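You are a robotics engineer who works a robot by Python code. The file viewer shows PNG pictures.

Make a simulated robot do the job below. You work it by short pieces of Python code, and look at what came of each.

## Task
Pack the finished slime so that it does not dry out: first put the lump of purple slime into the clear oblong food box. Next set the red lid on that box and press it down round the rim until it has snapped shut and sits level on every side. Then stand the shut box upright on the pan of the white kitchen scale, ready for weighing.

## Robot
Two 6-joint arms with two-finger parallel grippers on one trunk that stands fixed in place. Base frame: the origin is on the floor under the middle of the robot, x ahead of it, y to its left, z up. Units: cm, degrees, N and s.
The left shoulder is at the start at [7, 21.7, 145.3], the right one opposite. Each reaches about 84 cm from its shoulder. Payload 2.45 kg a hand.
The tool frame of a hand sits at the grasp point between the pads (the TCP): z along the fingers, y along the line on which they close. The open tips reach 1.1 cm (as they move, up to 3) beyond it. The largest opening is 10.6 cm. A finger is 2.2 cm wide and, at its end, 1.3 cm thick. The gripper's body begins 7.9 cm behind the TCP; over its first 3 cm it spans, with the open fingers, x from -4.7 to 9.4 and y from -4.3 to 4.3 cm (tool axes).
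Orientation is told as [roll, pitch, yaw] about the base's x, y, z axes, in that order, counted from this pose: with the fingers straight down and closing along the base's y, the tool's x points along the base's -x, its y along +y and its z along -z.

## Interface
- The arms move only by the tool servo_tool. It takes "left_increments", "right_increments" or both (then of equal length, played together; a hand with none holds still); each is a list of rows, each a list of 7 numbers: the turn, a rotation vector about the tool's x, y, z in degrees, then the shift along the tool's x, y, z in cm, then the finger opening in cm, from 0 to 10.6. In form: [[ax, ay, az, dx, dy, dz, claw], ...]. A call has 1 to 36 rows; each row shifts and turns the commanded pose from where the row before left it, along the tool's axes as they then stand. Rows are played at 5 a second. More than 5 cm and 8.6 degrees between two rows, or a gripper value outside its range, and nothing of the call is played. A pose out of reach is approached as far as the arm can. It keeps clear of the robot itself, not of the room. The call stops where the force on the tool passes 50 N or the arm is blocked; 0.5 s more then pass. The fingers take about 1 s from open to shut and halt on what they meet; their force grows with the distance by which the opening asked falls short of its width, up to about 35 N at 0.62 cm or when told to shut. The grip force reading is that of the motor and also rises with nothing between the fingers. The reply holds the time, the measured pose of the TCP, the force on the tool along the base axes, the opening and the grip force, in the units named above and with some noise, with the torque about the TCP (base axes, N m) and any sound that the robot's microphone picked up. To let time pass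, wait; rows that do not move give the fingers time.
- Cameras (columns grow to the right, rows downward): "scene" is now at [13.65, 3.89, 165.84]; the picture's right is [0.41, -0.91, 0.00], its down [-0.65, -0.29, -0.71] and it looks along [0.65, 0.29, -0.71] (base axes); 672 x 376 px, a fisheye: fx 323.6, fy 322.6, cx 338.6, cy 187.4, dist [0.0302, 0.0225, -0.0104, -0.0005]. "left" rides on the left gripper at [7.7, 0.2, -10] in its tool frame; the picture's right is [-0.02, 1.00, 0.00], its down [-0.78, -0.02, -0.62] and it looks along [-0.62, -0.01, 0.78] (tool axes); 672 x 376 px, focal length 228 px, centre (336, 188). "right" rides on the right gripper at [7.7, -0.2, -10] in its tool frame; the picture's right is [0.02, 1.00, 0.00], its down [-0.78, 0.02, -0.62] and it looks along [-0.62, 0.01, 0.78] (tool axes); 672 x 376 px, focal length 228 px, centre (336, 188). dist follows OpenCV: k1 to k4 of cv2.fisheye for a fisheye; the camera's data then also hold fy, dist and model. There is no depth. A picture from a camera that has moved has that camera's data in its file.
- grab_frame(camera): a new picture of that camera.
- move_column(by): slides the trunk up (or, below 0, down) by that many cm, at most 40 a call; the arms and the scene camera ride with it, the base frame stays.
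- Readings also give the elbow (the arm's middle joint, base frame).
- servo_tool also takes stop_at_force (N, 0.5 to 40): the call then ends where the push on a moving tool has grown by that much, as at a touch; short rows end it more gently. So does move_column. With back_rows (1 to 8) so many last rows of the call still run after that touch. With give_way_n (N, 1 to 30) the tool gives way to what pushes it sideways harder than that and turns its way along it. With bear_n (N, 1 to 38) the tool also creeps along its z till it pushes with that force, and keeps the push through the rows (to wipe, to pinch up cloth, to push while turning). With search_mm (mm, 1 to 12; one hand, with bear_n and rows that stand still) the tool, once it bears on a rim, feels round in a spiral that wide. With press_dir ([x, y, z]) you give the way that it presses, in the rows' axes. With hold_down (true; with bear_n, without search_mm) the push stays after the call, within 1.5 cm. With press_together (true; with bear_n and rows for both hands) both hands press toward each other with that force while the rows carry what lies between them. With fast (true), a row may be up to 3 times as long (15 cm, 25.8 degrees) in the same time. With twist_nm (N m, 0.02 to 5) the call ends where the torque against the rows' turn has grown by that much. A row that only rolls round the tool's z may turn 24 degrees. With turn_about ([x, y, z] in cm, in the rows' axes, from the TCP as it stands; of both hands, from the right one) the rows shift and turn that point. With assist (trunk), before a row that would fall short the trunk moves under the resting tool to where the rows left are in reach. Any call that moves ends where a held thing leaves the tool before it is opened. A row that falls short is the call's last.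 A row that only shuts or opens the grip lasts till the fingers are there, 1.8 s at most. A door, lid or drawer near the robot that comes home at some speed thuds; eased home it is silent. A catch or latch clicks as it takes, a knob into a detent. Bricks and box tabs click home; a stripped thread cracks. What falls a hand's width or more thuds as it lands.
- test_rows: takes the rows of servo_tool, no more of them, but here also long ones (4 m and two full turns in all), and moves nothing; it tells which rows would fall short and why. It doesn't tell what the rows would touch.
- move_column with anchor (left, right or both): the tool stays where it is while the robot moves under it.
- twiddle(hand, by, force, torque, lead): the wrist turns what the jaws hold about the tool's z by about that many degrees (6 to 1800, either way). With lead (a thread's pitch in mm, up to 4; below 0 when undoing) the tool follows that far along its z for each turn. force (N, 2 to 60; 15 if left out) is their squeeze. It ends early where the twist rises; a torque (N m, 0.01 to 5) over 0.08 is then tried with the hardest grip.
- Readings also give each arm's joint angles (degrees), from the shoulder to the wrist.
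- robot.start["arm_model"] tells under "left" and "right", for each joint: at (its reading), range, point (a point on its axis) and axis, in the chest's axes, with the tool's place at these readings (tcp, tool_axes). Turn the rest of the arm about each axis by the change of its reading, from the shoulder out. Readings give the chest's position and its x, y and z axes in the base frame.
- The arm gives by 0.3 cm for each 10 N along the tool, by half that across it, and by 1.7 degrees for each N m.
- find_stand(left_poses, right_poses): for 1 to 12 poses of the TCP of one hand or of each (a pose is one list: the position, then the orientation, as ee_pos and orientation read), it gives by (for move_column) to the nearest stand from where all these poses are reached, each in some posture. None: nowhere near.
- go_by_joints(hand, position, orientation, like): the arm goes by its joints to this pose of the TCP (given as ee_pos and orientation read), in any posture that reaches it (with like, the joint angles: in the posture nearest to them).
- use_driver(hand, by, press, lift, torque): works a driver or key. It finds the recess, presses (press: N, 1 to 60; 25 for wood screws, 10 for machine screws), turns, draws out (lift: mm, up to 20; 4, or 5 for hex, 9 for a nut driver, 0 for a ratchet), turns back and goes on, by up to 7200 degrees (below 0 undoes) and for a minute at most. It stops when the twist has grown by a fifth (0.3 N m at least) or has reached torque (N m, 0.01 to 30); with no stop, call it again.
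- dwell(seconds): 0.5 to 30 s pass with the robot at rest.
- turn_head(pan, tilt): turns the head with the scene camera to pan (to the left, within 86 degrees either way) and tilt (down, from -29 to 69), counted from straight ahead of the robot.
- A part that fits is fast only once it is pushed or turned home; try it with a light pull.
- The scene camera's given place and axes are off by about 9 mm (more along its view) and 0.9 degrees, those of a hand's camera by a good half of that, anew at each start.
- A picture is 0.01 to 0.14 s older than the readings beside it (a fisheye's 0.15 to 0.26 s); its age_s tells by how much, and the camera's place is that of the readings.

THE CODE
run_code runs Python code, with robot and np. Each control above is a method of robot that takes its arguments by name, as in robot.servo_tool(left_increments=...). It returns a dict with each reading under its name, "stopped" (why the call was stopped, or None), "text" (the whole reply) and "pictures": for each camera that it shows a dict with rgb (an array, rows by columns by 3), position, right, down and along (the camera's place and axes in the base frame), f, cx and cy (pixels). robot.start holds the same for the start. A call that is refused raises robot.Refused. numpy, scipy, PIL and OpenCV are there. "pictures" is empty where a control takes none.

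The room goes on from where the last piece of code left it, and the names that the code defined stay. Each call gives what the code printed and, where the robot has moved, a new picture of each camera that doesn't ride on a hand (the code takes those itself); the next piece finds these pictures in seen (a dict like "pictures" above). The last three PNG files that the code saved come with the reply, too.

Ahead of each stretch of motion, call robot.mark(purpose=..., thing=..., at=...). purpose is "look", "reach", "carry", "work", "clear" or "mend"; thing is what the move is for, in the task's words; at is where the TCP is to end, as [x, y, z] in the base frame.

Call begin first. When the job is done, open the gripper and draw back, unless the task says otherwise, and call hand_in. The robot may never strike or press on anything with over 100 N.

Request:
begin()

```text
The code runs in /workdir/runs/start0.
t: 0.0
left_ee_pos: [31.68, 42.32, 98.92]
left_orientation: [-0.1, 0.2, 0.0]
left_force: [-0.2, 0.4, -0.2]
left_moment: [0.03, -0.01, 0.0]
left_width: 10.59
left_finger_force: 0.0
left_joint angles: [-36.8, 76.3, 0.0, 110.7, 63.4, -60.4, 23.2]
left_elbow: [5.22, 50.55, 137.86]
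right_ee_pos: [53.13, -21.53, 102.62]
right_orientation: [-0.1, 0.1, 0.1]
right_force: [-0.2, -0.4, 0.1]
right_moment: [-0.03, 0.0, -0.01]
right_width: 10.58
right_finger_force: 0.0
right_joint angles: [22.3, 0.0, 0.0, 82.9, 0.0, -105.1, 0.0]
right_elbow: [21.03, -21.73, 118.68]
trunk travel left (down, up): [-92.6, 1.4]
chest position: [0.3, 0.15, 145.33]
chest axes: [[1.0, 0.0, -0.0023], [0.0, 1.0, -0.0012], [0.0023, 0.0012, 1.0]]
head pan, tilt: [24.1, 44.8]
at 0 s; pictures: scene
```

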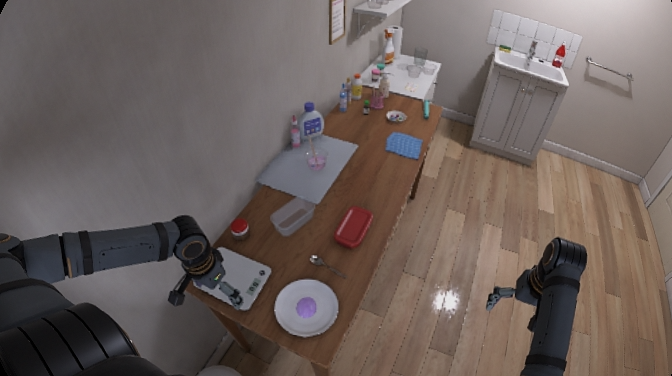

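```python
import numpy as np, cv2
from PIL import Image
print(robot.start.keys())
for k,v in robot.start.items():
    if k not in('pictures','text'): print(k,v)
P=robot.start['pictures']
for k,v in P.items(): print(k,{a:b for a,b in v.items() if a!='rgb'})
def save(p,name,box=None,s=2):
    im=Image.fromarray(np.asarray(p['rgb']).astype(np.uint8))
    if box: im=im.crop(box)
    im=im.resize((int(im.width*s),int(im.height*s)),Image.BICUBIC); im.save(name)
S0=robot.grab_frame(camera='scene')
print(S0.keys())
S0=S0['pictures']['scene']
L0=robot.grab_frame(camera='left')['pictures']['left']
R0=robot.grab_frame(camera='right')['pictures']['right']
save(S0,'s.png',(160,140,420,376),4); save(L0,'l.png'); save(R0,'r.png')
```

```text
dict_keys(['stopped', 'text', 't', 'left_ee_pos', 'left_orientation', 'left_force', 'left_moment', 'left_width', 'left_finger_force', 'left_joint angles', 'left_elbow', 'right_ee_pos', 'right_orientation', 'right_force', 'right_moment', 'right_width', 'right_finger_force', 'right_joint angles', 'right_elbow', 'trunk travel left (down, up)', 'chest position', 'chest axes', 'head pan, tilt', 'pictures', 'arm_model'])
stopped None
t 0.0
left_ee_pos [31.68, 42.32, 98.92]
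left_orientation [-0.1, 0.2, 0.0]
left_force [-0.2, 0.4, -0.2]
left_moment [0.03, -0.01, 0.0]
left_width 10.59
left_finger_force 0.0
left_joint angles [-36.8, 76.3, 0.0, 110.7, 63.4, -60.4, 23.2]
left_elbow [5.22, 50.55, 137.86]
right_ee_pos [53.13, -21.53, 102.62]
right_orientation [-0.1, 0.1, 0.1]
right_force [-0.2, -0.4, 0.1]
right_moment [-0.03, 0.0, -0.01]
right_width 10.58
right_finger_force 0.0
right_joint angles [22.3, 0.0, 0.0, 82.9, 0.0, -105.1, 0.0]
right_elbow [21.03, -21.73, 118.68]
trunk travel left (down, up) [-92.6, 1.4]
chest position [0.3, 0.15, 145.33]
chest axes [[1.0, 0.0, -0.0023], [0.0, 1.0, -0.0012], [0.0023, 0.0012, 1.0]]
head pan, tilt [24.1, 44.8]
arm_model {'left': {'at': [-36.79, 76.32, 0.0, 110.67, 63.45, -60.37, 23.21], 'range': [[-66.0, 170.0], [-23.0, 147.0], [0.0, 0.0], [2.0, 144.0], [-164.0, 164.0], [-115.0, 55.0], [-172.0, 172.0]], 'point': [[6.66, 14.6, 0.08], [6.66, 21.5, 0.08], [5.4, 30.18, -1.6], [4.84, 50.42, -7.29], [13.54, 49.58, -13.52], [31.09, 42.07, -24.3], [31.1, 42.08, -29.8]], 'axis': [[0.0, -1.0, -0.0012], [0.8022, 0.0007, -0.5971], [0.0, 0.0, 0.0], [-0.5802, -0.2356, -0.7797], [-0.8004, 0.3425, 0.4921], [-0.3945, -0.9189, -0.0022], [-0.0033, -0.0009, 1.0]], 'slides': [False, False, False, False, False, False, False], 'tcp': [31.16, 42.09, -46.0], 'tool_axes': [[-1.0, 0.0004, -0.0033], [0.0004, 1.0, 0.0009], [0.0033, 0.0009, -1.0]]}, 'right': {'at': [22.28, 0.0, 0.0, 82.87, 0.0, -105.08, -0.01], 'range': [[-66.0, 170.0], [-23.0, 147.0], [0.0, 0.0], [2.0, 144.0], [-164.0, 164.0], [-115.0, 55.0], [-172.0, 172.0]], 'point': [[6.66, -14.93, 0.04], [6.66, -21.84, 0.03], [10.07, -21.83, -8.22], [20.74, -21.81, -26.35], [31.48, -21.81, -26.48], [52.62, -21.81, -20.71], [52.64, -21.81, -26.21]], 'axis': [[0.0, -1.0, -0.0012], [-0.9245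, 0.0004, -0.3812], [0.0, 0.0, 0.0], [0.0, -1.0, -0.0011], [0.9646, -0.0003, 0.2636], [0.0, -1.0, -0.0012], [0.0036, 0.0012, -1.0]], 'slides': [False, False, False, False, False, False, False], 'tcp': [52.7, -21.79, -42.41], 'tool_axes': [[-1.0, -0.0001, -0.0036], [-0.0001, 1.0, 0.0012], [0.0036, 0.0012, -1.0]]}}
scene {'position': array([ 13.65,   3.89, 165.84]), 'right': array([ 4.085e-01, -9.127e-01,  1.000e-04]), 'down': array([-0.6452, -0.2889, -0.7073]), 'along': array([ 0.6456,  0.2889, -0.7069]), 'f': 323.6, 'cx': 338.6, 'cy': 187.4, 'fy': 322.6, 'dist': array([ 0.0302,  0.0225, -0.0104, -0.0005]), 'model': 'fisheye', 'age_s': 0.192}
right {'position': array([ 45.57, -21.75, 112.62]), 'right': array([-0.0208,  0.9998, -0.0038]), 'down': array([0.7827, 0.0187, 0.6222]), 'along': array([ 0.6222,  0.01  , -0.7829]), 'f': 228.2, 'cx': 336.0, 'cy': 188.0, 'age_s': 0.074}
left {'position': array([ 23.84,  42.56, 108.95]), 'right': array([ 0.0212,  0.9998, -0.0026]), 'down': array([ 0.7836, -0.015 ,  0.6211]), 'along': array([ 0.621 , -0.0152, -0.7837]), 'f': 228.2, 'cx': 336.0, 'cy': 188.0, 'age_s': 0.092}
dict_keys(['stopped', 'text', 'taken', 'pictures'])
at 0 s; pictures: s.png, l.png, r.png
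```

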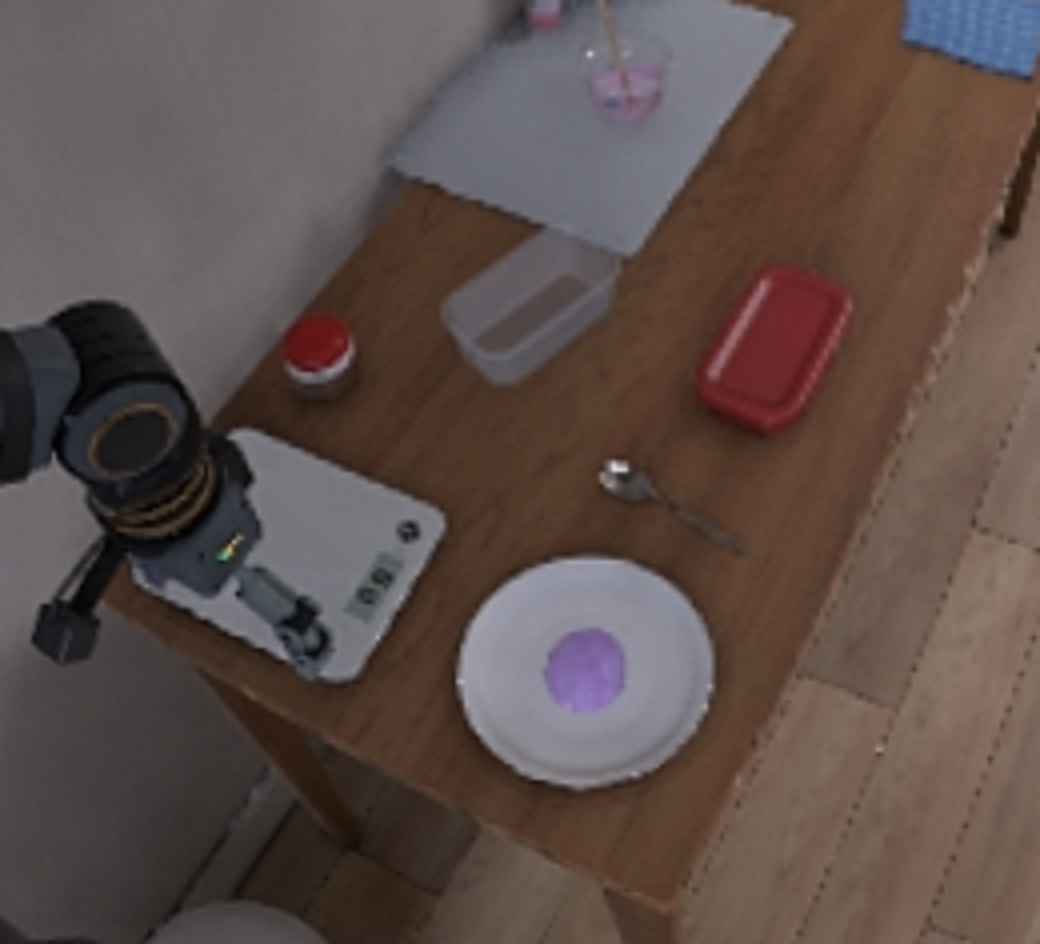

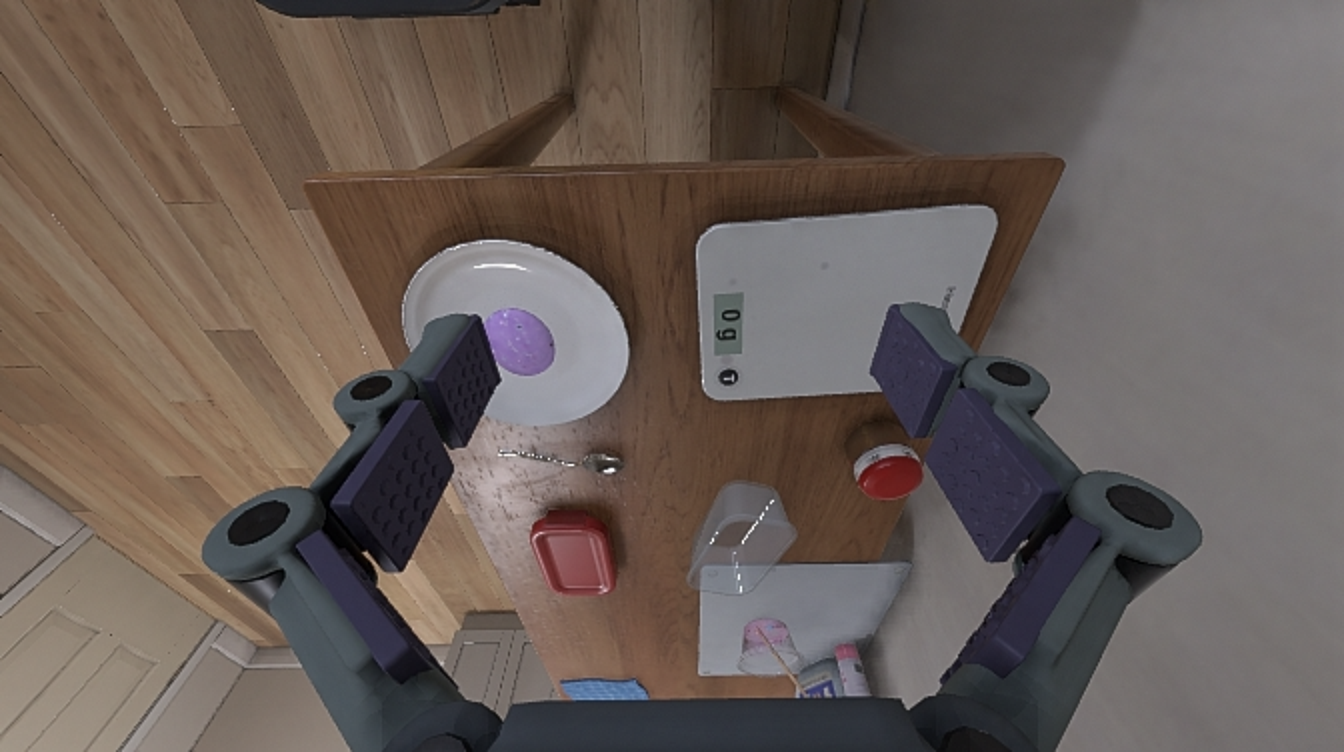

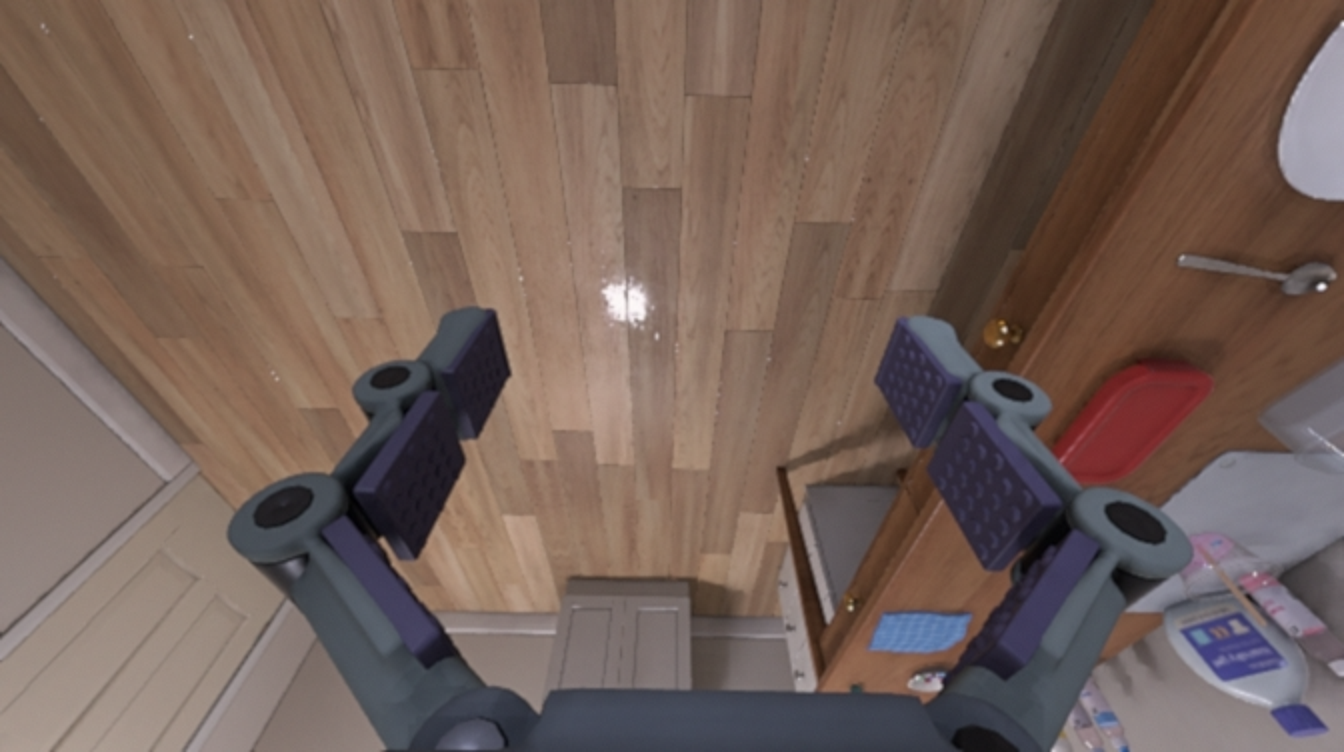

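```python
def ray(p,u,v):
    x=(u-p['cx'])/p['f']; y=(v-p['cy'])/p.get('fy',p['f'])
    if p.get('model')=='fisheye':
        q=cv2.fisheye.undistortPoints(np.array([[[x,y]]],float),np.eye(3),np.array(p['dist'],float))[0,0]; x,y=q
    d=np.array(p['right'])*x+np.array(p['down'])*y+np.array(p['along'])
    return np.array(p['position'],float),d/np.linalg.norm(d)
def proj(p,X):
    X=np.atleast_2d(X).astype(float)-p['position']
    c=np.stack([X@p['right'],X@p['down'],X@p['along']],1)
    x=c[:,0]/c[:,2];y=c[:,1]/c[:,2]
    if p.get('model')=='fisheye':
        r=np.hypot(x,y);t=np.arctan(r);k=p['dist']
        td=t*(1+k[0]*t**2+k[1]*t**4+k[2]*t**6+k[3]*t**8); s=td/np.maximum(r,1e-9); x=x*s;y=y*s
    return np.stack([x*p['f']+p['cx'],y*p.get('fy',p['f'])+p['cy']],1)
def onz(p,u,v,z):
    o,d=ray(p,u,v); return o+d*(z-o[2])/d[2]
def tri(*obs):
    A=np.zeros((3,3));b=np.zeros(3);rs=[]
    for p,u,v in obs:
        o,d=ray(p,u,v);M=np.eye(3)-np.outer(d,d);A+=M;b+=M@o;rs.append((o,M))
    X=np.linalg.solve(A,b)
    return X.round(2),[round(float(np.linalg.norm(M@(X-o))),2) for o,M in rs]
def s(u,v): return (S0,160+(u+.5)/4-.5,140+(v+.5)/4-.5)
def l(u,v): return (L0,(u+.5)/2-.5,(v+.5)/2-.5)
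def r(u,v): return (R0,(u+.5)/2-.5,(v+.5)/2-.5)
print('T',tri(s(408,531),l(729,377)))
print('slime',tri(s(585,670),l(519,342)))
print('spoon end',tri(s(745,551),l(499,453),r(1180,261)))
print('spoon bowl',tri(s(625,481),l(603,463),r(1309,279)))
print('corner',tri(s(678,908),l(305,181)))
print('mat corner',tri(s(633,257),l(700,565),r(1224,453)))
print('jar',tri(s(318,341),l(889,478)))
print('lid',tri(s(778,343),l(574,558),r(1135,425)))
save(L0,'l.png',(240,220,440,320),6); save(S0,'s.png',(260,185,390,260),9); save(R0,'r.png',(500,150,672,270),6)
```

```text
T (array([50.26, 47.22, 75.98]), [0.13, 0.13])
slime (array([45.69, 28.79, 76.32]), [0.03, 0.03])
spoon end (array([61.17, 22.56, 74.9 ]), [0.4, 0.04, 0.38])
spoon bowl (array([62.4 , 33.96, 75.7 ]), [0.17, 0.19, 0.28])
corner (array([32.8 , 15.3 , 73.85]), [0.02, 0.02])
mat corner (array([85.35, 44.91, 74.96]), [0.32, 0.31, 0.33])
jar (array([62.23, 64.25, 78.09]), [0.04, 0.04])
lid (array([79.3, 28.1, 77.2]), [0.69, 0.41, 0.43])
at 0 s; pictures: l.png, s.png, r.png
```

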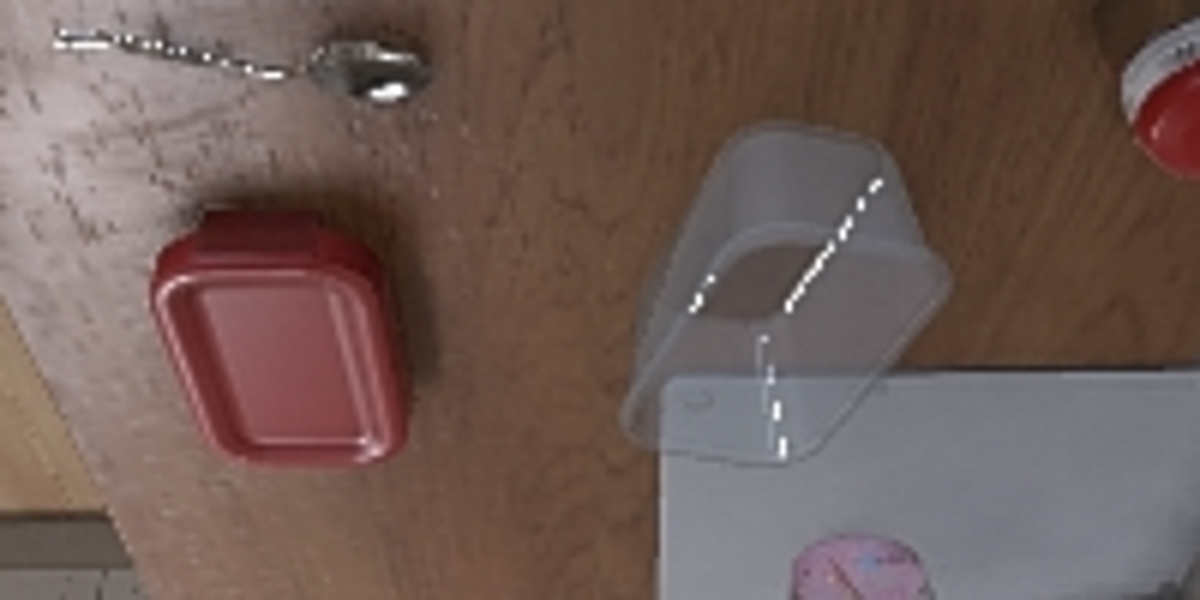

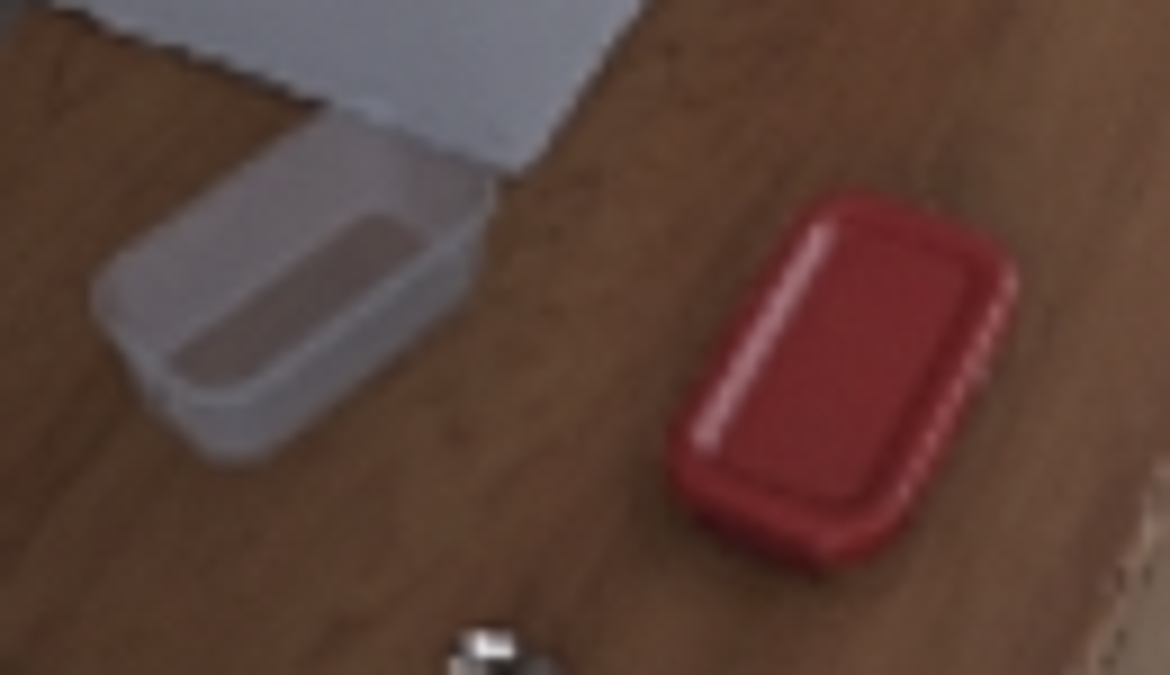

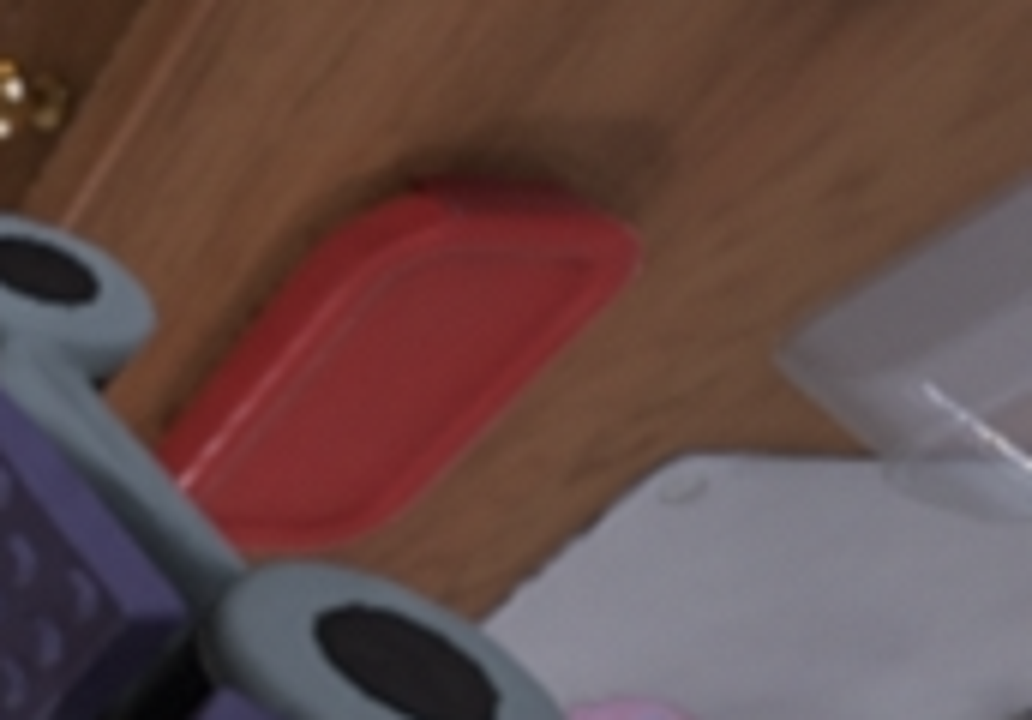

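```python
def avg(cam,n=6):
    ps=[robot.grab_frame(camera=cam)['pictures'][cam] for i in range(n)]
    p=dict(ps[-1]); p['rgb']=np.mean([np.asarray(q['rgb'],float) for q in ps],0)
    for k in('position','right','down','along'): p[k]=np.mean([q[k] for q in ps],0)
    return p
S0=avg('scene');L0=avg('left');R0=avg('right')
def ortho(p,z,xr,yr,sc=15,grid=5,gain=1.3):
    xs=np.arange(xr[1],xr[0],-1/sc); ys=np.arange(yr[1],yr[0],-1/sc)
    Y,X=np.meshgrid(ys,xs)
    uv=proj(p,np.stack([X.ravel(),Y.ravel(),np.full(X.size,z)],1)).astype(np.float32)
    im=cv2.remap(np.clip(np.asarray(p['rgb'],float)*gain,0,255).astype(np.uint8),uv[:,0].reshape(X.shape),uv[:,1].reshape(X.shape),cv2.INTER_CUBIC)
    im=np.ascontiguousarray(im)
    if grid:
      for x in range(int(np.ceil(xr[0]/grid))*grid,int(xr[1])+1,grid):
        for y in range(int(np.ceil(yr[0]/grid))*grid,int(yr[1])+1,grid):
            c=(int((yr[1]-y)*sc),int((xr[1]-x)*sc)); cv2.drawMarker(im,c,(0,255,0),cv2.MARKER_CROSS,6,1)
        cv2.putText(im,str(x),(2,int((xr[1]-x)*sc)),0,.4,(255,255,0))
      for y in range(int(np.ceil(yr[0]/grid))*grid,int(yr[1])+1,grid): cv2.putText(im,str(y),(int((yr[1]-y)*sc),12),0,.4,(255,255,0))
    return im
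Image.fromarray(np.hstack([ortho(S0,75,(28,98),(10,78),10),ortho(L0,75,(28,98),(10,78),10)])).save('a.png')
Image.fromarray(np.hstack([ortho(p,77.5,(65,92),(18,40),20) for p in (S0,L0,R0)])).save('b.png')
Image.fromarray(np.hstack([ortho(p,81,(60,88),(35,60),20) for p in (S0,L0,R0)])).save('c.png')
```

```text
at 0 s; pictures: a.png, b.png, c.png
```

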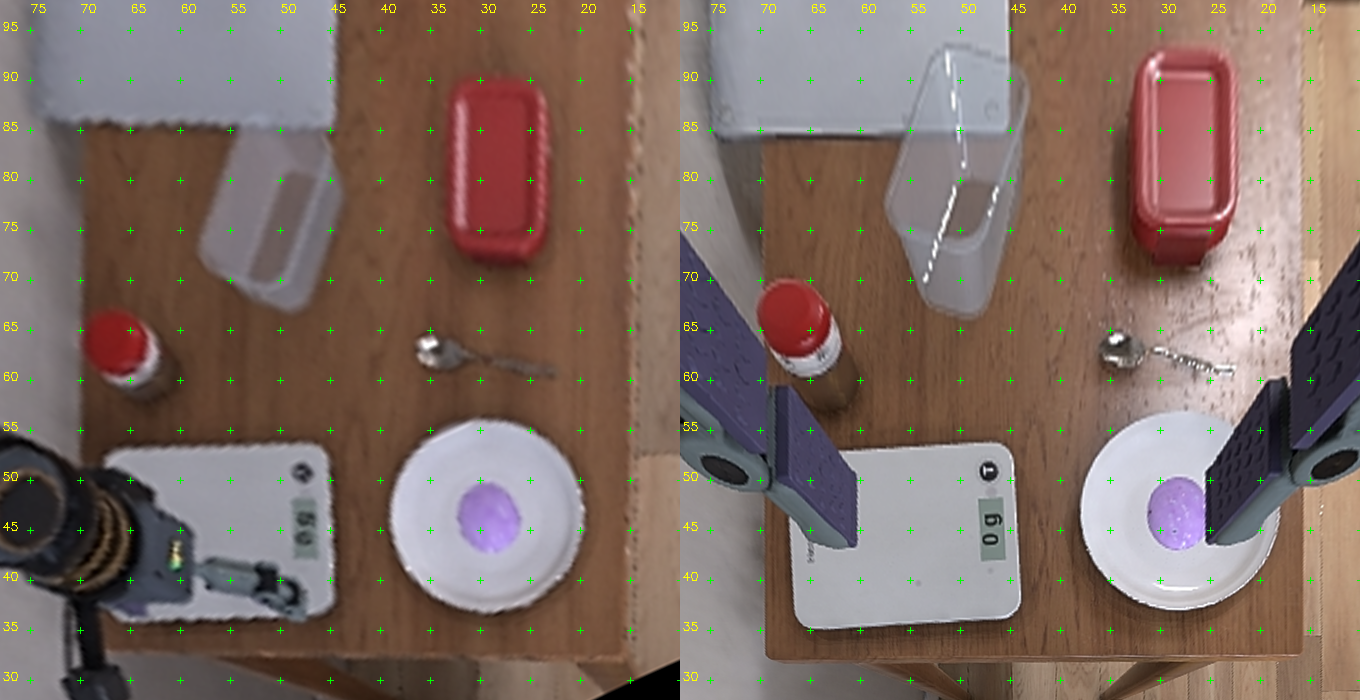

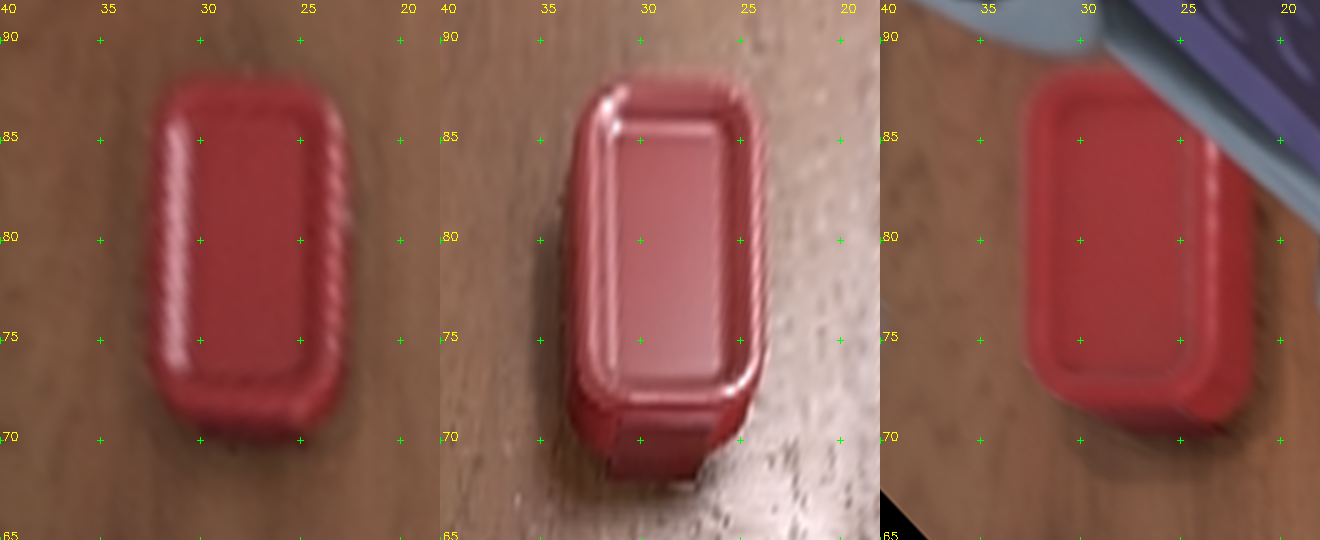

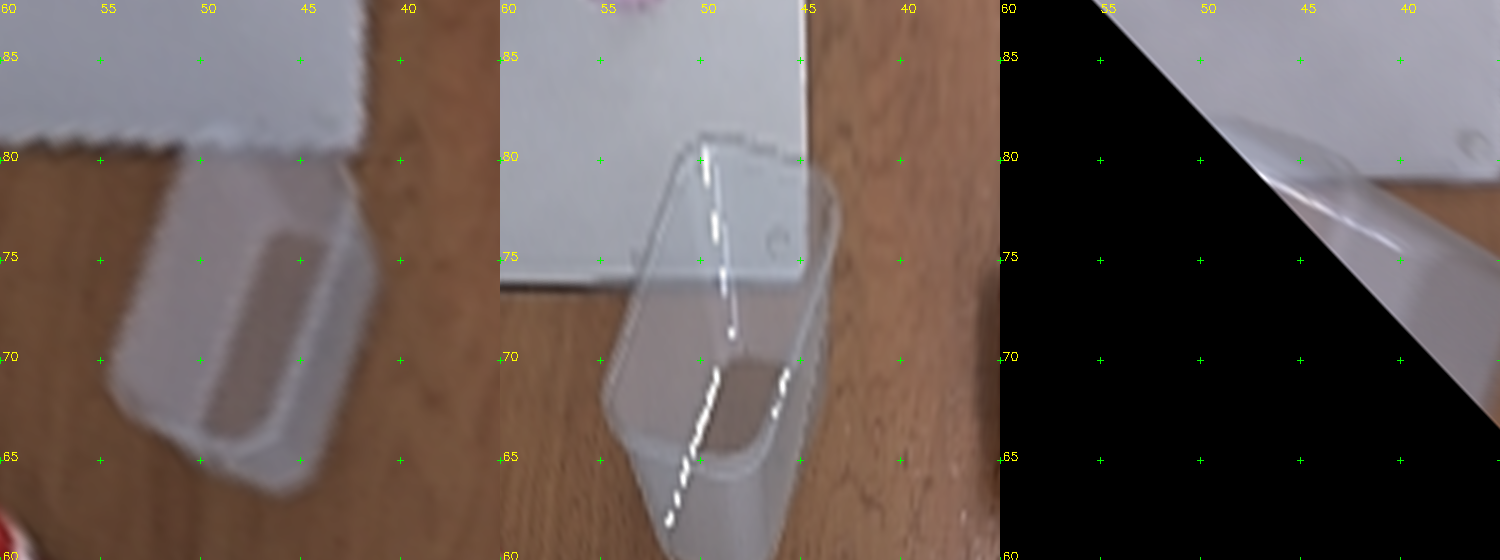

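```python
from scipy.spatial.transform import Rotation as Rot
from scipy.optimize import least_squares
R_0=np.diag([-1.,1,-1])
def ori2R(o): return Rot.from_euler('xyz',o,degrees=True).as_matrix()@R_0
def R2ori(R): return Rot.from_matrix(R@R_0.T).as_euler('xyz',degrees=True)
am=robot.start['arm_model']['left']
CA=np.array(robot.start['chest axes']).T
def fk(q,cz=145.33):
    R=np.eye(3);t=np.zeros(3);pts=[]
    for i in range(7):
        a=np.array(am['axis'][i],float);p=np.array(am['point'][i],float)
        pts.append(R@p+t)
        if np.linalg.norm(a)<.5: continue
        Ri=Rot.from_rotvec(a/np.linalg.norm(a)*np.radians(q[i]-am['at'][i])).as_matrix()
        t=R@(p-Ri@p)+t;R=R@Ri
    c=np.array([.3,.15,cz])
    return CA@(R@am['tcp']+t)+c,CA@R@np.array(am['tool_axes']).T,np.array(pts)@CA.T+c
idx=[0,1,3,4,5,6];rng=np.array(am['range'])[idx]
def ik(p,R,cz,q0):
    def f(x):
        q=np.zeros(7);q[idx]=x;P,Q,_=fk(q,cz)
        return np.r_[P-p,np.degrees(Rot.from_matrix(Q.T@R).as_rotvec())*.3]
    r_=least_squares(f,np.clip(np.array(q0,float)[idx],rng[:,0]+.01,rng[:,1]-.01),bounds=(rng[:,0],rng[:,1]),max_nfev=60)
    q=np.zeros(7);q[idx]=r_.x;return q,np.linalg.norm(r_.fun)
q_st=robot.start['left_joint angles']
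print(fk(q_st)[0],R2ori(fk(q_st)[1]))
def Rh(az,tilt,spin=0):
    # fingers lean by tilt toward azimuth az; spin 0: camera under, 180: camera on top
    return (Rot.from_euler('z',az,degrees=True)*Rot.from_euler('y',-tilt,degrees=True)*Rot.from_euler('z',spin,degrees=True)).as_matrix()@R_0
def allik(p,R,cz):
    out=[]
    for q5,q6 in((0,-60),(150,40),(-150,40)):
        for q7 in(-140,0,140):
            q,e=ik(np.array(p,float),R,cz,[50,20,0,50,q5,q6,q7])
            if e<.15 and not any(np.abs(q-o).max()<3 for o in out): out.append(q)
    return [o.round().astype(int).tolist() for o in out]
for cz in(112,105):
  for spin in(0,180):
    for tilt in(35,45):
        print(cz,spin,tilt,'lid',allik([77,28,76.5],Rh(0,tilt,spin),cz),'box',allik([71,49.8,81],Rh(-19,tilt,spin),cz))
# finger geometry in tool frame
Rt=ori2R(robot.start['left_orientation']);pt=np.array(robot.start['left_ee_pos'])
def intool(u,v,x):
    o,d=ray(*l(u,v));o=Rt.T@(o-pt);d=Rt.T@d;return (o+d*(x-o[0])/d[0]).round(2)
for n,uv in dict(tipL=(476,316),tipR=(895,306),padL=(437,378),k1L=(371,387),k1R=(1010,374),k1Lo=(335,402),k2L=(260,524),k2R=(1140,505),k2Lo=(203,550),k2Ro=(1202,535)).items(): print(n,intool(*uv,1.1))
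```

```text
[31.33929526 42.17410476 99.20362808] [ 0.00112162 -0.0440014  -0.06889308]
112 0 35 lid [[53, 6, 0, 38, 7, -56, -6]] box []
112 0 45 lid [[43, 7, 0, 50, 9, -49, -6]] box [[55, 34, 0, 27, 56, -60, -60]]
112 180 35 lid [] box []
112 180 45 lid [] box [[55, 34, 0, 27, 56, -60, 120]]
105 0 35 lid [[54, 7, 0, 49, 7, -68, -5]] box [[67, 32, 0, 26, 39, -73, -50]]
105 0 45 lid [[45, 8, 0, 60, 9, -60, -4]] box [[55, 36, 0, 40, 53, -69, -50]]
105 180 35 lid [] box [[67, 32, 0, 26, 39, -73, 130]]
105 180 45 lid [] box [[55, 36, 0, 40, 53, -69, 130]]
tipL [ 1.1  -5.64  1.45]
tipR [1.1  6.51 1.59]
padL [ 1.1  -5.61 -1.43]
k1L [ 1.1  -7.06 -1.73]
k1R [ 1.1   7.96 -1.62]
k1Lo [ 1.1  -7.62 -2.25]
k2L [ 1.1  -7.07 -5.42]
k2R [ 1.1   8.1  -5.25]
k2Lo [ 1.1  -7.68 -5.91]
k2Ro [ 1.1   8.62 -5.83]
at 0 s; pictures: none, as the robot has not moved
```

```python
def Rs(az,side,pitch,flip=False):
    # closing axis along azimuth az; fingers lean by side toward az+90, then by pitch toward az; camera on the upper (az+90) side
    return (Rot.from_euler('z',az,degrees=True)*Rot.from_euler('y',-pitch,degrees=True)*Rot.from_euler('x',side,degrees=True)*Rot.from_euler('z',90 if flip else -90,degrees=True)).as_matrix()@R_0
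print(Rs(0,25,0).round(2))
for cz in(125,115,110,106,103):
    print(cz,'slime',[allik([45.7,28.8,77],Rs(0,sd,0),cz) for sd in(0,20)],'pre',allik([45.7,26,86],Rs(0,20,0),cz))
    print('   rel',[allik([73.5,49,79.5],Rs(-19,sd,pi),cz) for sd,pi in((25,20),(30,20),(20,25))],'pre',allik([71.5,48,87],Rs(-19,25,20),cz))
    print('   lid',allik([76.5,28,76.5],Rh(-5,40,180),cz),'box',allik([70.7,50,81],Rh(-19,40,180),cz),'press',allik([79,49.5,83],Rh(10,50,180),cz),'scale',allik([42,57,82],Rh(0,40,180),cz),allik([44.5,54,82],Rh(60,40,180),cz))
save(L0,'l.png',(190,110,330,220),8)
```

```text
[[-0.    1.    0.  ]
 [ 0.91  0.    0.42]
 [ 0.42  0.   -0.91]]
125 slime [[[7, 13, 0, 92, 13, -99, -90]], [[7, 0, 0, 91, -21, -98, -93]]] pre [[10, -7, 0, 103, -29, -111, -100]]
   rel [[], [], []] pre [[57, 19, 0, 24, -1, -53, -118]]
   lid [] box [] press [] scale [] [[-12, 46, 0, 98, 6, -70, -105]]
115 slime [[[11, 17, 0, 105, 18, -115, -85]], [[10, -1, 0, 105, -23, -114, -99]]] pre []
   rel [[], [], []] pre [[55, 21, 0, 46, 2, -72, -119]]
   lid [[48, 8, 0, 40, 15, -49, 165]] box [] press [] scale [] [[-18, 73, 0, 111, 27, -75, -90]]
110 slime [[], []] pre []
   rel [[[67, 20, 0, 20, -2, -58, -120]], [[61, 19, 0, 30, -7, -60, -116]], [[63, 23, 0, 26, 9, -59, -125]]] pre [[58, 22, 0, 49, 2, -79, -120]]
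   lid [[47, 8, 0, 50, 14, -58, 168]] box [[59, 33, 0, 28, 48, -66, 125]] press [[71, 24, 0, 11, 26, -35, 156], [71, 24, 0, 11, -154, 35, -24]] scale [] []
106 slime [[], []] pre []
   rel [[[65, 21, 0, 30, -1, -66, -121]], [[61, 20, 0, 36, -6, -67, -117]], [[63, 23, 0, 33, 9, -66, -124]]] pre [[62, 22, 0, 50, 1, -83, -121]]
   lid [[48, 9, 0, 56, 13, -64, 169]] box [[59, 35, 0, 35, 47, -71, 130]] press [[66, 25, 0, 27, 23, -45, 163], [65, 25, 0, 27, -157, 46, -17]] scale [] []
103 slime [[], []] pre []
   rel [[[67, 21, 0, 33, -1, -71, -122]], [[62, 20, 0, 39, -6, -71, -118]], [[64, 24, 0, 36, 9, -71, -124]]] pre [[65, 22, 0, 50, 0, -86, -122]]
   lid [[49, 9, 0, 58, 13, -68, 170]] box [[60, 35, 0, 38, 46, -75, 132]] press [[66, 25, 0, 31, 22, -50, 165], [66, 25, 0, 31, -158, 50, -15]] scale [] []
at 0 s; pictures: l.png
```

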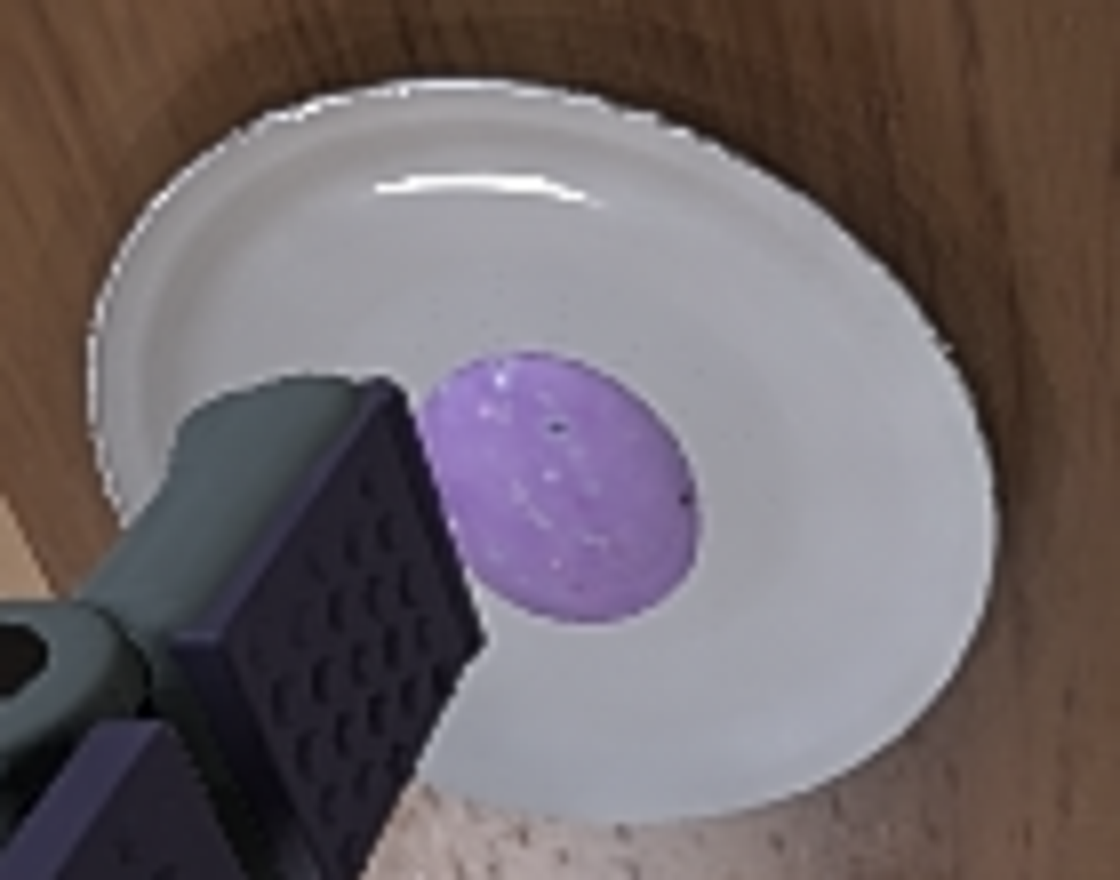

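```python
for cz in(130,125,120):
    print(cz,'slime',[allik([45.7,28.8,77],Rs(0,sd,0,1),cz) for sd in(0,20)],'pre',allik([45.7,26,86],Rs(0,20,0,1),cz))
    for P_ in([60,42,95],[66,46,98],[70,48,100],[71.5,48,90]): print('   ',P_,allik(P_,Rs(-19,25,20,1),cz),allik(np.array(P_)-[0,0,cz-106],Rs(-19,25,20,1),106))
for cz in(125,115,106):
    for az in(0,-19,-40,-90):
        a=np.radians(az);print(cz,az,allik(np.array([44.5,57,82])-2.5*np.array([np.cos(a),np.sin(a),0]),Rh(az,40,180),cz))
```

```text
130 slime [[[7, 11, 0, 83, 11, -90, 89]], [[7, 0, 0, 82, -20, -89, 90]]] pre [[8, -6, 0, 97, -27, -103, 84]]
    [60, 42, 95] [[21, 24, 0, 88, 7, -82, 73]] [[21, 24, 0, 88, 7, -82, 73]]
    [66, 46, 98] [[36, 24, 0, 69, 6, -78, 66]] [[36, 24, 0, 69, 6, -78, 66]]
    [70, 48, 100] [[49, 22, 0, 52, 4, -73, 62]] [[49, 22, 0, 52, 4, -73, 62]]
    [71.5, 48, 90] [] []
125 slime [[[7, 13, 0, 92, 13, -99, 90]], [[7, 0, 0, 91, -21, -97, 87]]] pre [[10, -7, 0, 103, -29, -111, 80]]
    [60, 42, 95] [[24, 26, 0, 92, 9, -89, 73]] [[24, 26, 0, 92, 9, -89, 73]]
    [66, 46, 98] [[40, 25, 0, 73, 7, -85, 65]] [[40, 25, 0, 73, 7, -85, 65]]
    [70, 48, 100] [[52, 23, 0, 56, 4, -80, 61]] [[52, 23, 0, 56, 4, -80, 61]]
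    [71.5, 48, 90] [[54, 20, 0, 35, 1, -61, 62]] [[54, 20, 0, 35, 1, -61, 62]]
120 slime [[[8, 15, 0, 99, 16, -107, 92]], [[8, -1, 0, 99, -21, -106, 84]]] pre []
    [60, 42, 95] [[28, 28, 0, 95, 10, -96, 72]] [[28, 28, 0, 95, 10, -96, 72]]
    [66, 46, 98] [[44, 26, 0, 75, 7, -91, 64]] [[44, 26, 0, 75, 7, -91, 64]]
    [70, 48, 100] [[56, 24, 0, 57, 3, -85, 60]] [[56, 24, 0, 57, 3, -85, 60]]
    [71.5, 48, 90] [[54, 21, 0, 43, 2, -69, 61]] [[54, 21, 0, 43, 2, -69, 61]]
125 0 []
125 -19 [[-66, 103, 0, 74, 35, 30, -126], [-34, 77, 0, 73, 140, -31, 101], [-34, 77, 0, 73, -40, 31, -79]]
125 -40 [[-2, 61, 0, 51, 111, -66, 87]]
125 -90 []
115 0 []
115 -19 []
115 -40 []
115 -90 []
106 0 []
106 -19 []
106 -40 []
106 -90 []
at 0 s; pictures: none, as the robot has not moved
```

```python
from scipy.spatial.transform import Slerp
def track(q,way,n=8):
    # way: list of (p,R,cz); returns worst error, joint sets
    out=[];worst=0
    for (p0,R0_,c0),(p1,R1,c1) in zip(way[:-1],way[1:]):
        sl=Slerp([0,1],Rot.from_matrix([R0_,R1]))
        for t in np.linspace(0,1,n+1)[1:]:
            q,e=ik(np.array(p0)*(1-t)+np.array(p1)*t,sl(t).as_matrix(),c0*(1-t)+c1*t,q);worst=max(worst,e)
        out.append(q.round().astype(int).tolist())
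    return round(worst,2),out,fk(q,c1)[2][[3,5]].round().tolist()
for spin,q0 in((180,[59,35,0,35,47,-71,130]),(0,[59,35,0,35,47,-71,-50])):
  for cz in(120,130,140):
    for az in(-19,0,20,45,70,90):
        a=np.radians(az);pe=np.array([44.5,57,82])-2*np.array([np.cos(a),np.sin(a),0])
        res=track(q0,[([71.5,49.7,81],Rh(-19,42,spin),106),([71.5,49.7,81+cz-106],Rh(-19,42,spin),cz),(pe+[0,0,6],Rh(az,42,spin),cz),(pe,Rh(az,42,spin),cz)],6)
        if res[0]<1: print(spin,cz,az,res[0],res[1][1:],res[2])
```

```text
180 130 -19 0.0 [[-38, 80, 0, 74, 151, -29, 94], [-16, 59, 0, 62, 118, -40, 101]] [[5.0, 47.0, 115.0], [29.0, 62.0, 98.0]]
180 140 -19 0.1 [[-7, 51, 0, 51, 112, -45, 95], [20, 41, 0, 11, 107, -53, 70]] [[17.0, 41.0, 120.0], [29.0, 62.0, 98.0]]
180 140 0 0.0 [[-20, 53, 0, 68, 98, -23, 130], [-7, 42, 0, 50, 104, -27, 109]] [[7.0, 42.0, 118.0], [28.0, 57.0, 98.0]]
0 120 70 0.0 [[-11, 65, 0, 109, 20, -86, 90], [-10, 51, 0, 102, 8, -82, 83]] [[7.0, 45.0, 101.0], [39.0, 41.0, 98.0]]
0 120 90 0.0 [[7, 43, 0, 99, 0, -104, 85], [5, 37, 0, 92, -6, -96, 86]] [[12.0, 39.0, 97.0], [45.0, 40.0, 98.0]]
0 130 -19 0.0 [[-38, 80, 0, 74, 151, -30, -86], [-16, 59, 0, 62, 118, -40, -79]] [[5.0, 47.0, 115.0], [29.0, 62.0, 98.0]]
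0 130 45 0.0 [[-29, 66, 0, 102, 15, -51, 82], [-20, 48, 0, 92, 7, -47, 69]] [[3.0, 44.0, 110.0], [33.0, 45.0, 98.0]]
0 130 70 0.0 [[-8, 43, 0, 97, 1, -77, 81], [-6, 35, 0, 86, -7, -69, 79]] [[7.0, 39.0, 105.0], [39.0, 41.0, 98.0]]
0 130 90 0.0 [[5, 33, 0, 86, -9, -90, 87], [7, 27, 0, 75, -15, -81, 89]] [[13.0, 35.0, 104.0], [45.0, 40.0, 98.0]]
0 140 -19 0.11 [[-7, 51, 0, 51, 112, -45, -85], [20, 41, 0, 11, 107, -53, -110]] [[17.0, 41.0, 120.0], [29.0, 62.0, 98.0]]
0 140 0 0.0 [[-20, 53, 0, 68, 98, -23, -50], [-7, 42, 0, 50, 104, -27, -71]] [[7.0, 42.0, 118.0], [28.0, 57.0, 98.0]]
0 140 20 0.0 [[-23, 50, 0, 79, 34, -21, 27], [-12, 39, 0, 63, 46, -16, 1]] [[5.0, 41.0, 117.0], [29.0, 51.0, 98.0]]
0 140 45 0.0 [[-16, 41, 0, 84, 2, -42, 64], [-9, 32, 0, 68, -5, -33, 61]] [[6.0, 38.0, 115.0], [33.0, 45.0, 98.0]]
0 140 70 0.0 [[-3, 30, 0, 78, -12, -62, 80], [3, 25, 0, 62, -19, -52, 82]] [[11.0, 34.0, 113.0], [39.0, 41.0, 98.0]]
0 140 90 0.0 [[9, 24, 0, 66, -19, -74, 91], [16, 20, 0, 46, -25, -62, 97]] [[18.0, 32.0, 114.0], [45.0, 40.0, 98.0]]
at 0 s; pictures: none, as the robot has not moved
```

```python
from scipy.interpolate import CubicSpline, PchipInterpolator
from scipy.spatial.transform import RotationSpline
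st=dict(robot.start)
def upd(r_):
    global st
    for k,v in r_.items():
        if k not in('pictures',): st[k]=v
    return r_
def pose(): return np.array(st['left_ee_pos'],float),ori2R(st['left_orientation'])
def plan(way,w=None,v=3.0,wv=6.5,start=None,ease=True,nmin=2):
    # way: [(p,R)], smooth path through them; w: opening (number or (from,to))
    p0,R0_=start or pose()
    ps=[p0]+[np.array(a[0],float) for a in way];Rl=[R0_]+[a[1] for a in way]
    c=[max(np.linalg.norm(ps[i+1]-ps[i])/v,np.degrees(Rot.from_matrix(Rl[i].T@Rl[i+1]).magnitude())/wv,1e-3) for i in range(len(way))]
    T=np.r_[0,np.cumsum(c)]
    fp=PchipInterpolator(T,np.array(ps)) if len(way)>1 else (lambda t:ps[0]+(ps[1]-ps[0])*t/T[-1])
    fr=Slerp(T,Rot.from_matrix(Rl))
    n=max(nmin,int(np.ceil(T[-1]))+(2 if ease else 0))
    while True:
        sp=np.ones(n)
        if ease and n>=4: sp[0]=.45;sp[-1]=.3;sp[-2]=.7; sp[1]=min(sp[1],.85)
        ts=np.minimum(np.cumsum(sp)/sp.sum()*T[-1],T[-1])
        rows=[];p,R=p0,R0_
        for i,t in enumerate(ts):
            P_=fp(t);Q=fr(t).as_matrix()
            ww=w if np.isscalar(w) else w[0]+(w[1]-w[0])*min(1,(i+1)/(n*.7))
            rows.append(list(np.degrees(Rot.from_matrix(R.T@Q).as_rotvec()))+list(R.T@(P_-p))+[float(ww)]);p,R=P_,Q
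        A=np.array(rows)
        if np.linalg.norm(A[:,:3],axis=1).max()<8.5 and np.linalg.norm(A[:,3:6],axis=1).max()<4.9: return A.round(4).tolist()
        n+=1
def show(r_):
    print('t',r_.get('t'),'stop',r_['stopped'],'pos',r_['left_ee_pos'],'ori',r_['left_orientation'],'F',r_['left_force'],'M',r_['left_moment'],'w',r_['left_width'],r_['left_finger_force'],'q',r_['left_joint angles'],'cz',r_['chest position'])
    ex=[ln for ln in r_['text'].split('\n') if not ln.startswith(('left_','right_','t:','trunk travel','chest','head'))]
    if ex: print('  >>',ex)
def run(rows,**k):
    r_=upd(robot.servo_tool(left_increments=rows,**k));show(r_);return r_
Rg=Rs(0,22,0,1)
rows=plan([([45.7,25.8,102],Rg)],10.6)
print(len(rows),robot.test_rows(left_increments=rows)['text'])
robot.mark(purpose='reach',thing='lump of purple slime',at=[45.7,28.8,77])
run(rows); print(R2ori(Rg))
L1=avg('left',4); save(L1,'l.png')
```

```text
17 every row is in reach
t 4.7 stop None pos [45.33, 25.87, 102.19] ori [-0.2, -22.1, 90.0] F [0.4, -0.3, -0.4] M [-0.01, 0.0, -0.03] w 10.59 0.0 q [6.4, -8.5, 0.0, 99.8, -31.5, -104.0, 82.6] cz [0.38, 0.02, 145.15]
  >> ["left joints allow a turn about the tool's z of: [250.0, -90.0]"]
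[ 6.36110936e-15 -2.20000000e+01  9.00000000e+01]
at 5 s; pictures: scene, l.png
```

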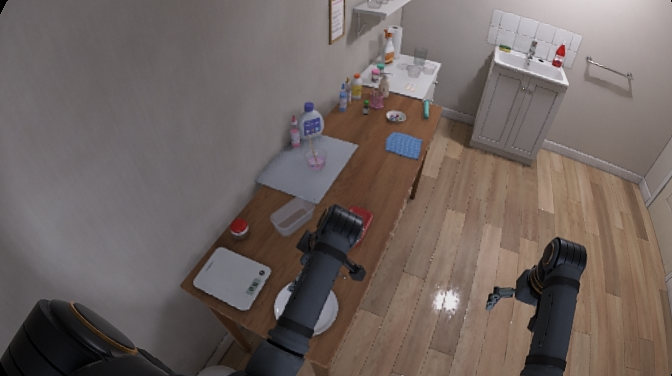

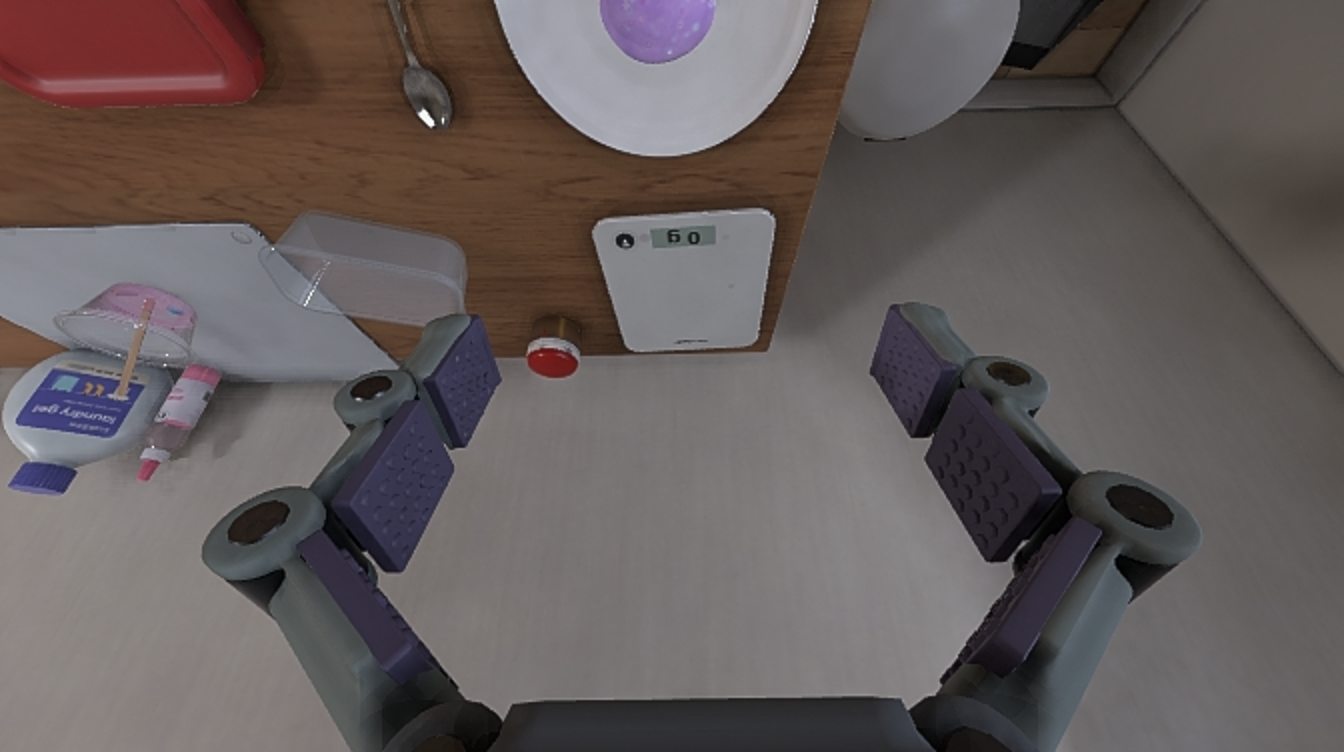

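```python
st1=dict(st)
show(upd(robot.move_column(by=-17)))
L2=avg('left',4); S2=avg('scene',4); st2=dict(st); save(L2,'l.png')
```

```text
t 7.5 stop None pos [45.51, 25.84, 85.28] ori [-0.2, -22.0, 90.0] F [-0.3, 0.6, -1.6] M [0.01, 0.0, 0.01] w 10.59 0.1 q [6.6, -8.3, 0.0, 99.6, -31.3, -104.0, 82.6] cz [0.26, 0.0, 128.19]
at 7 s; pictures: scene, l.png
```

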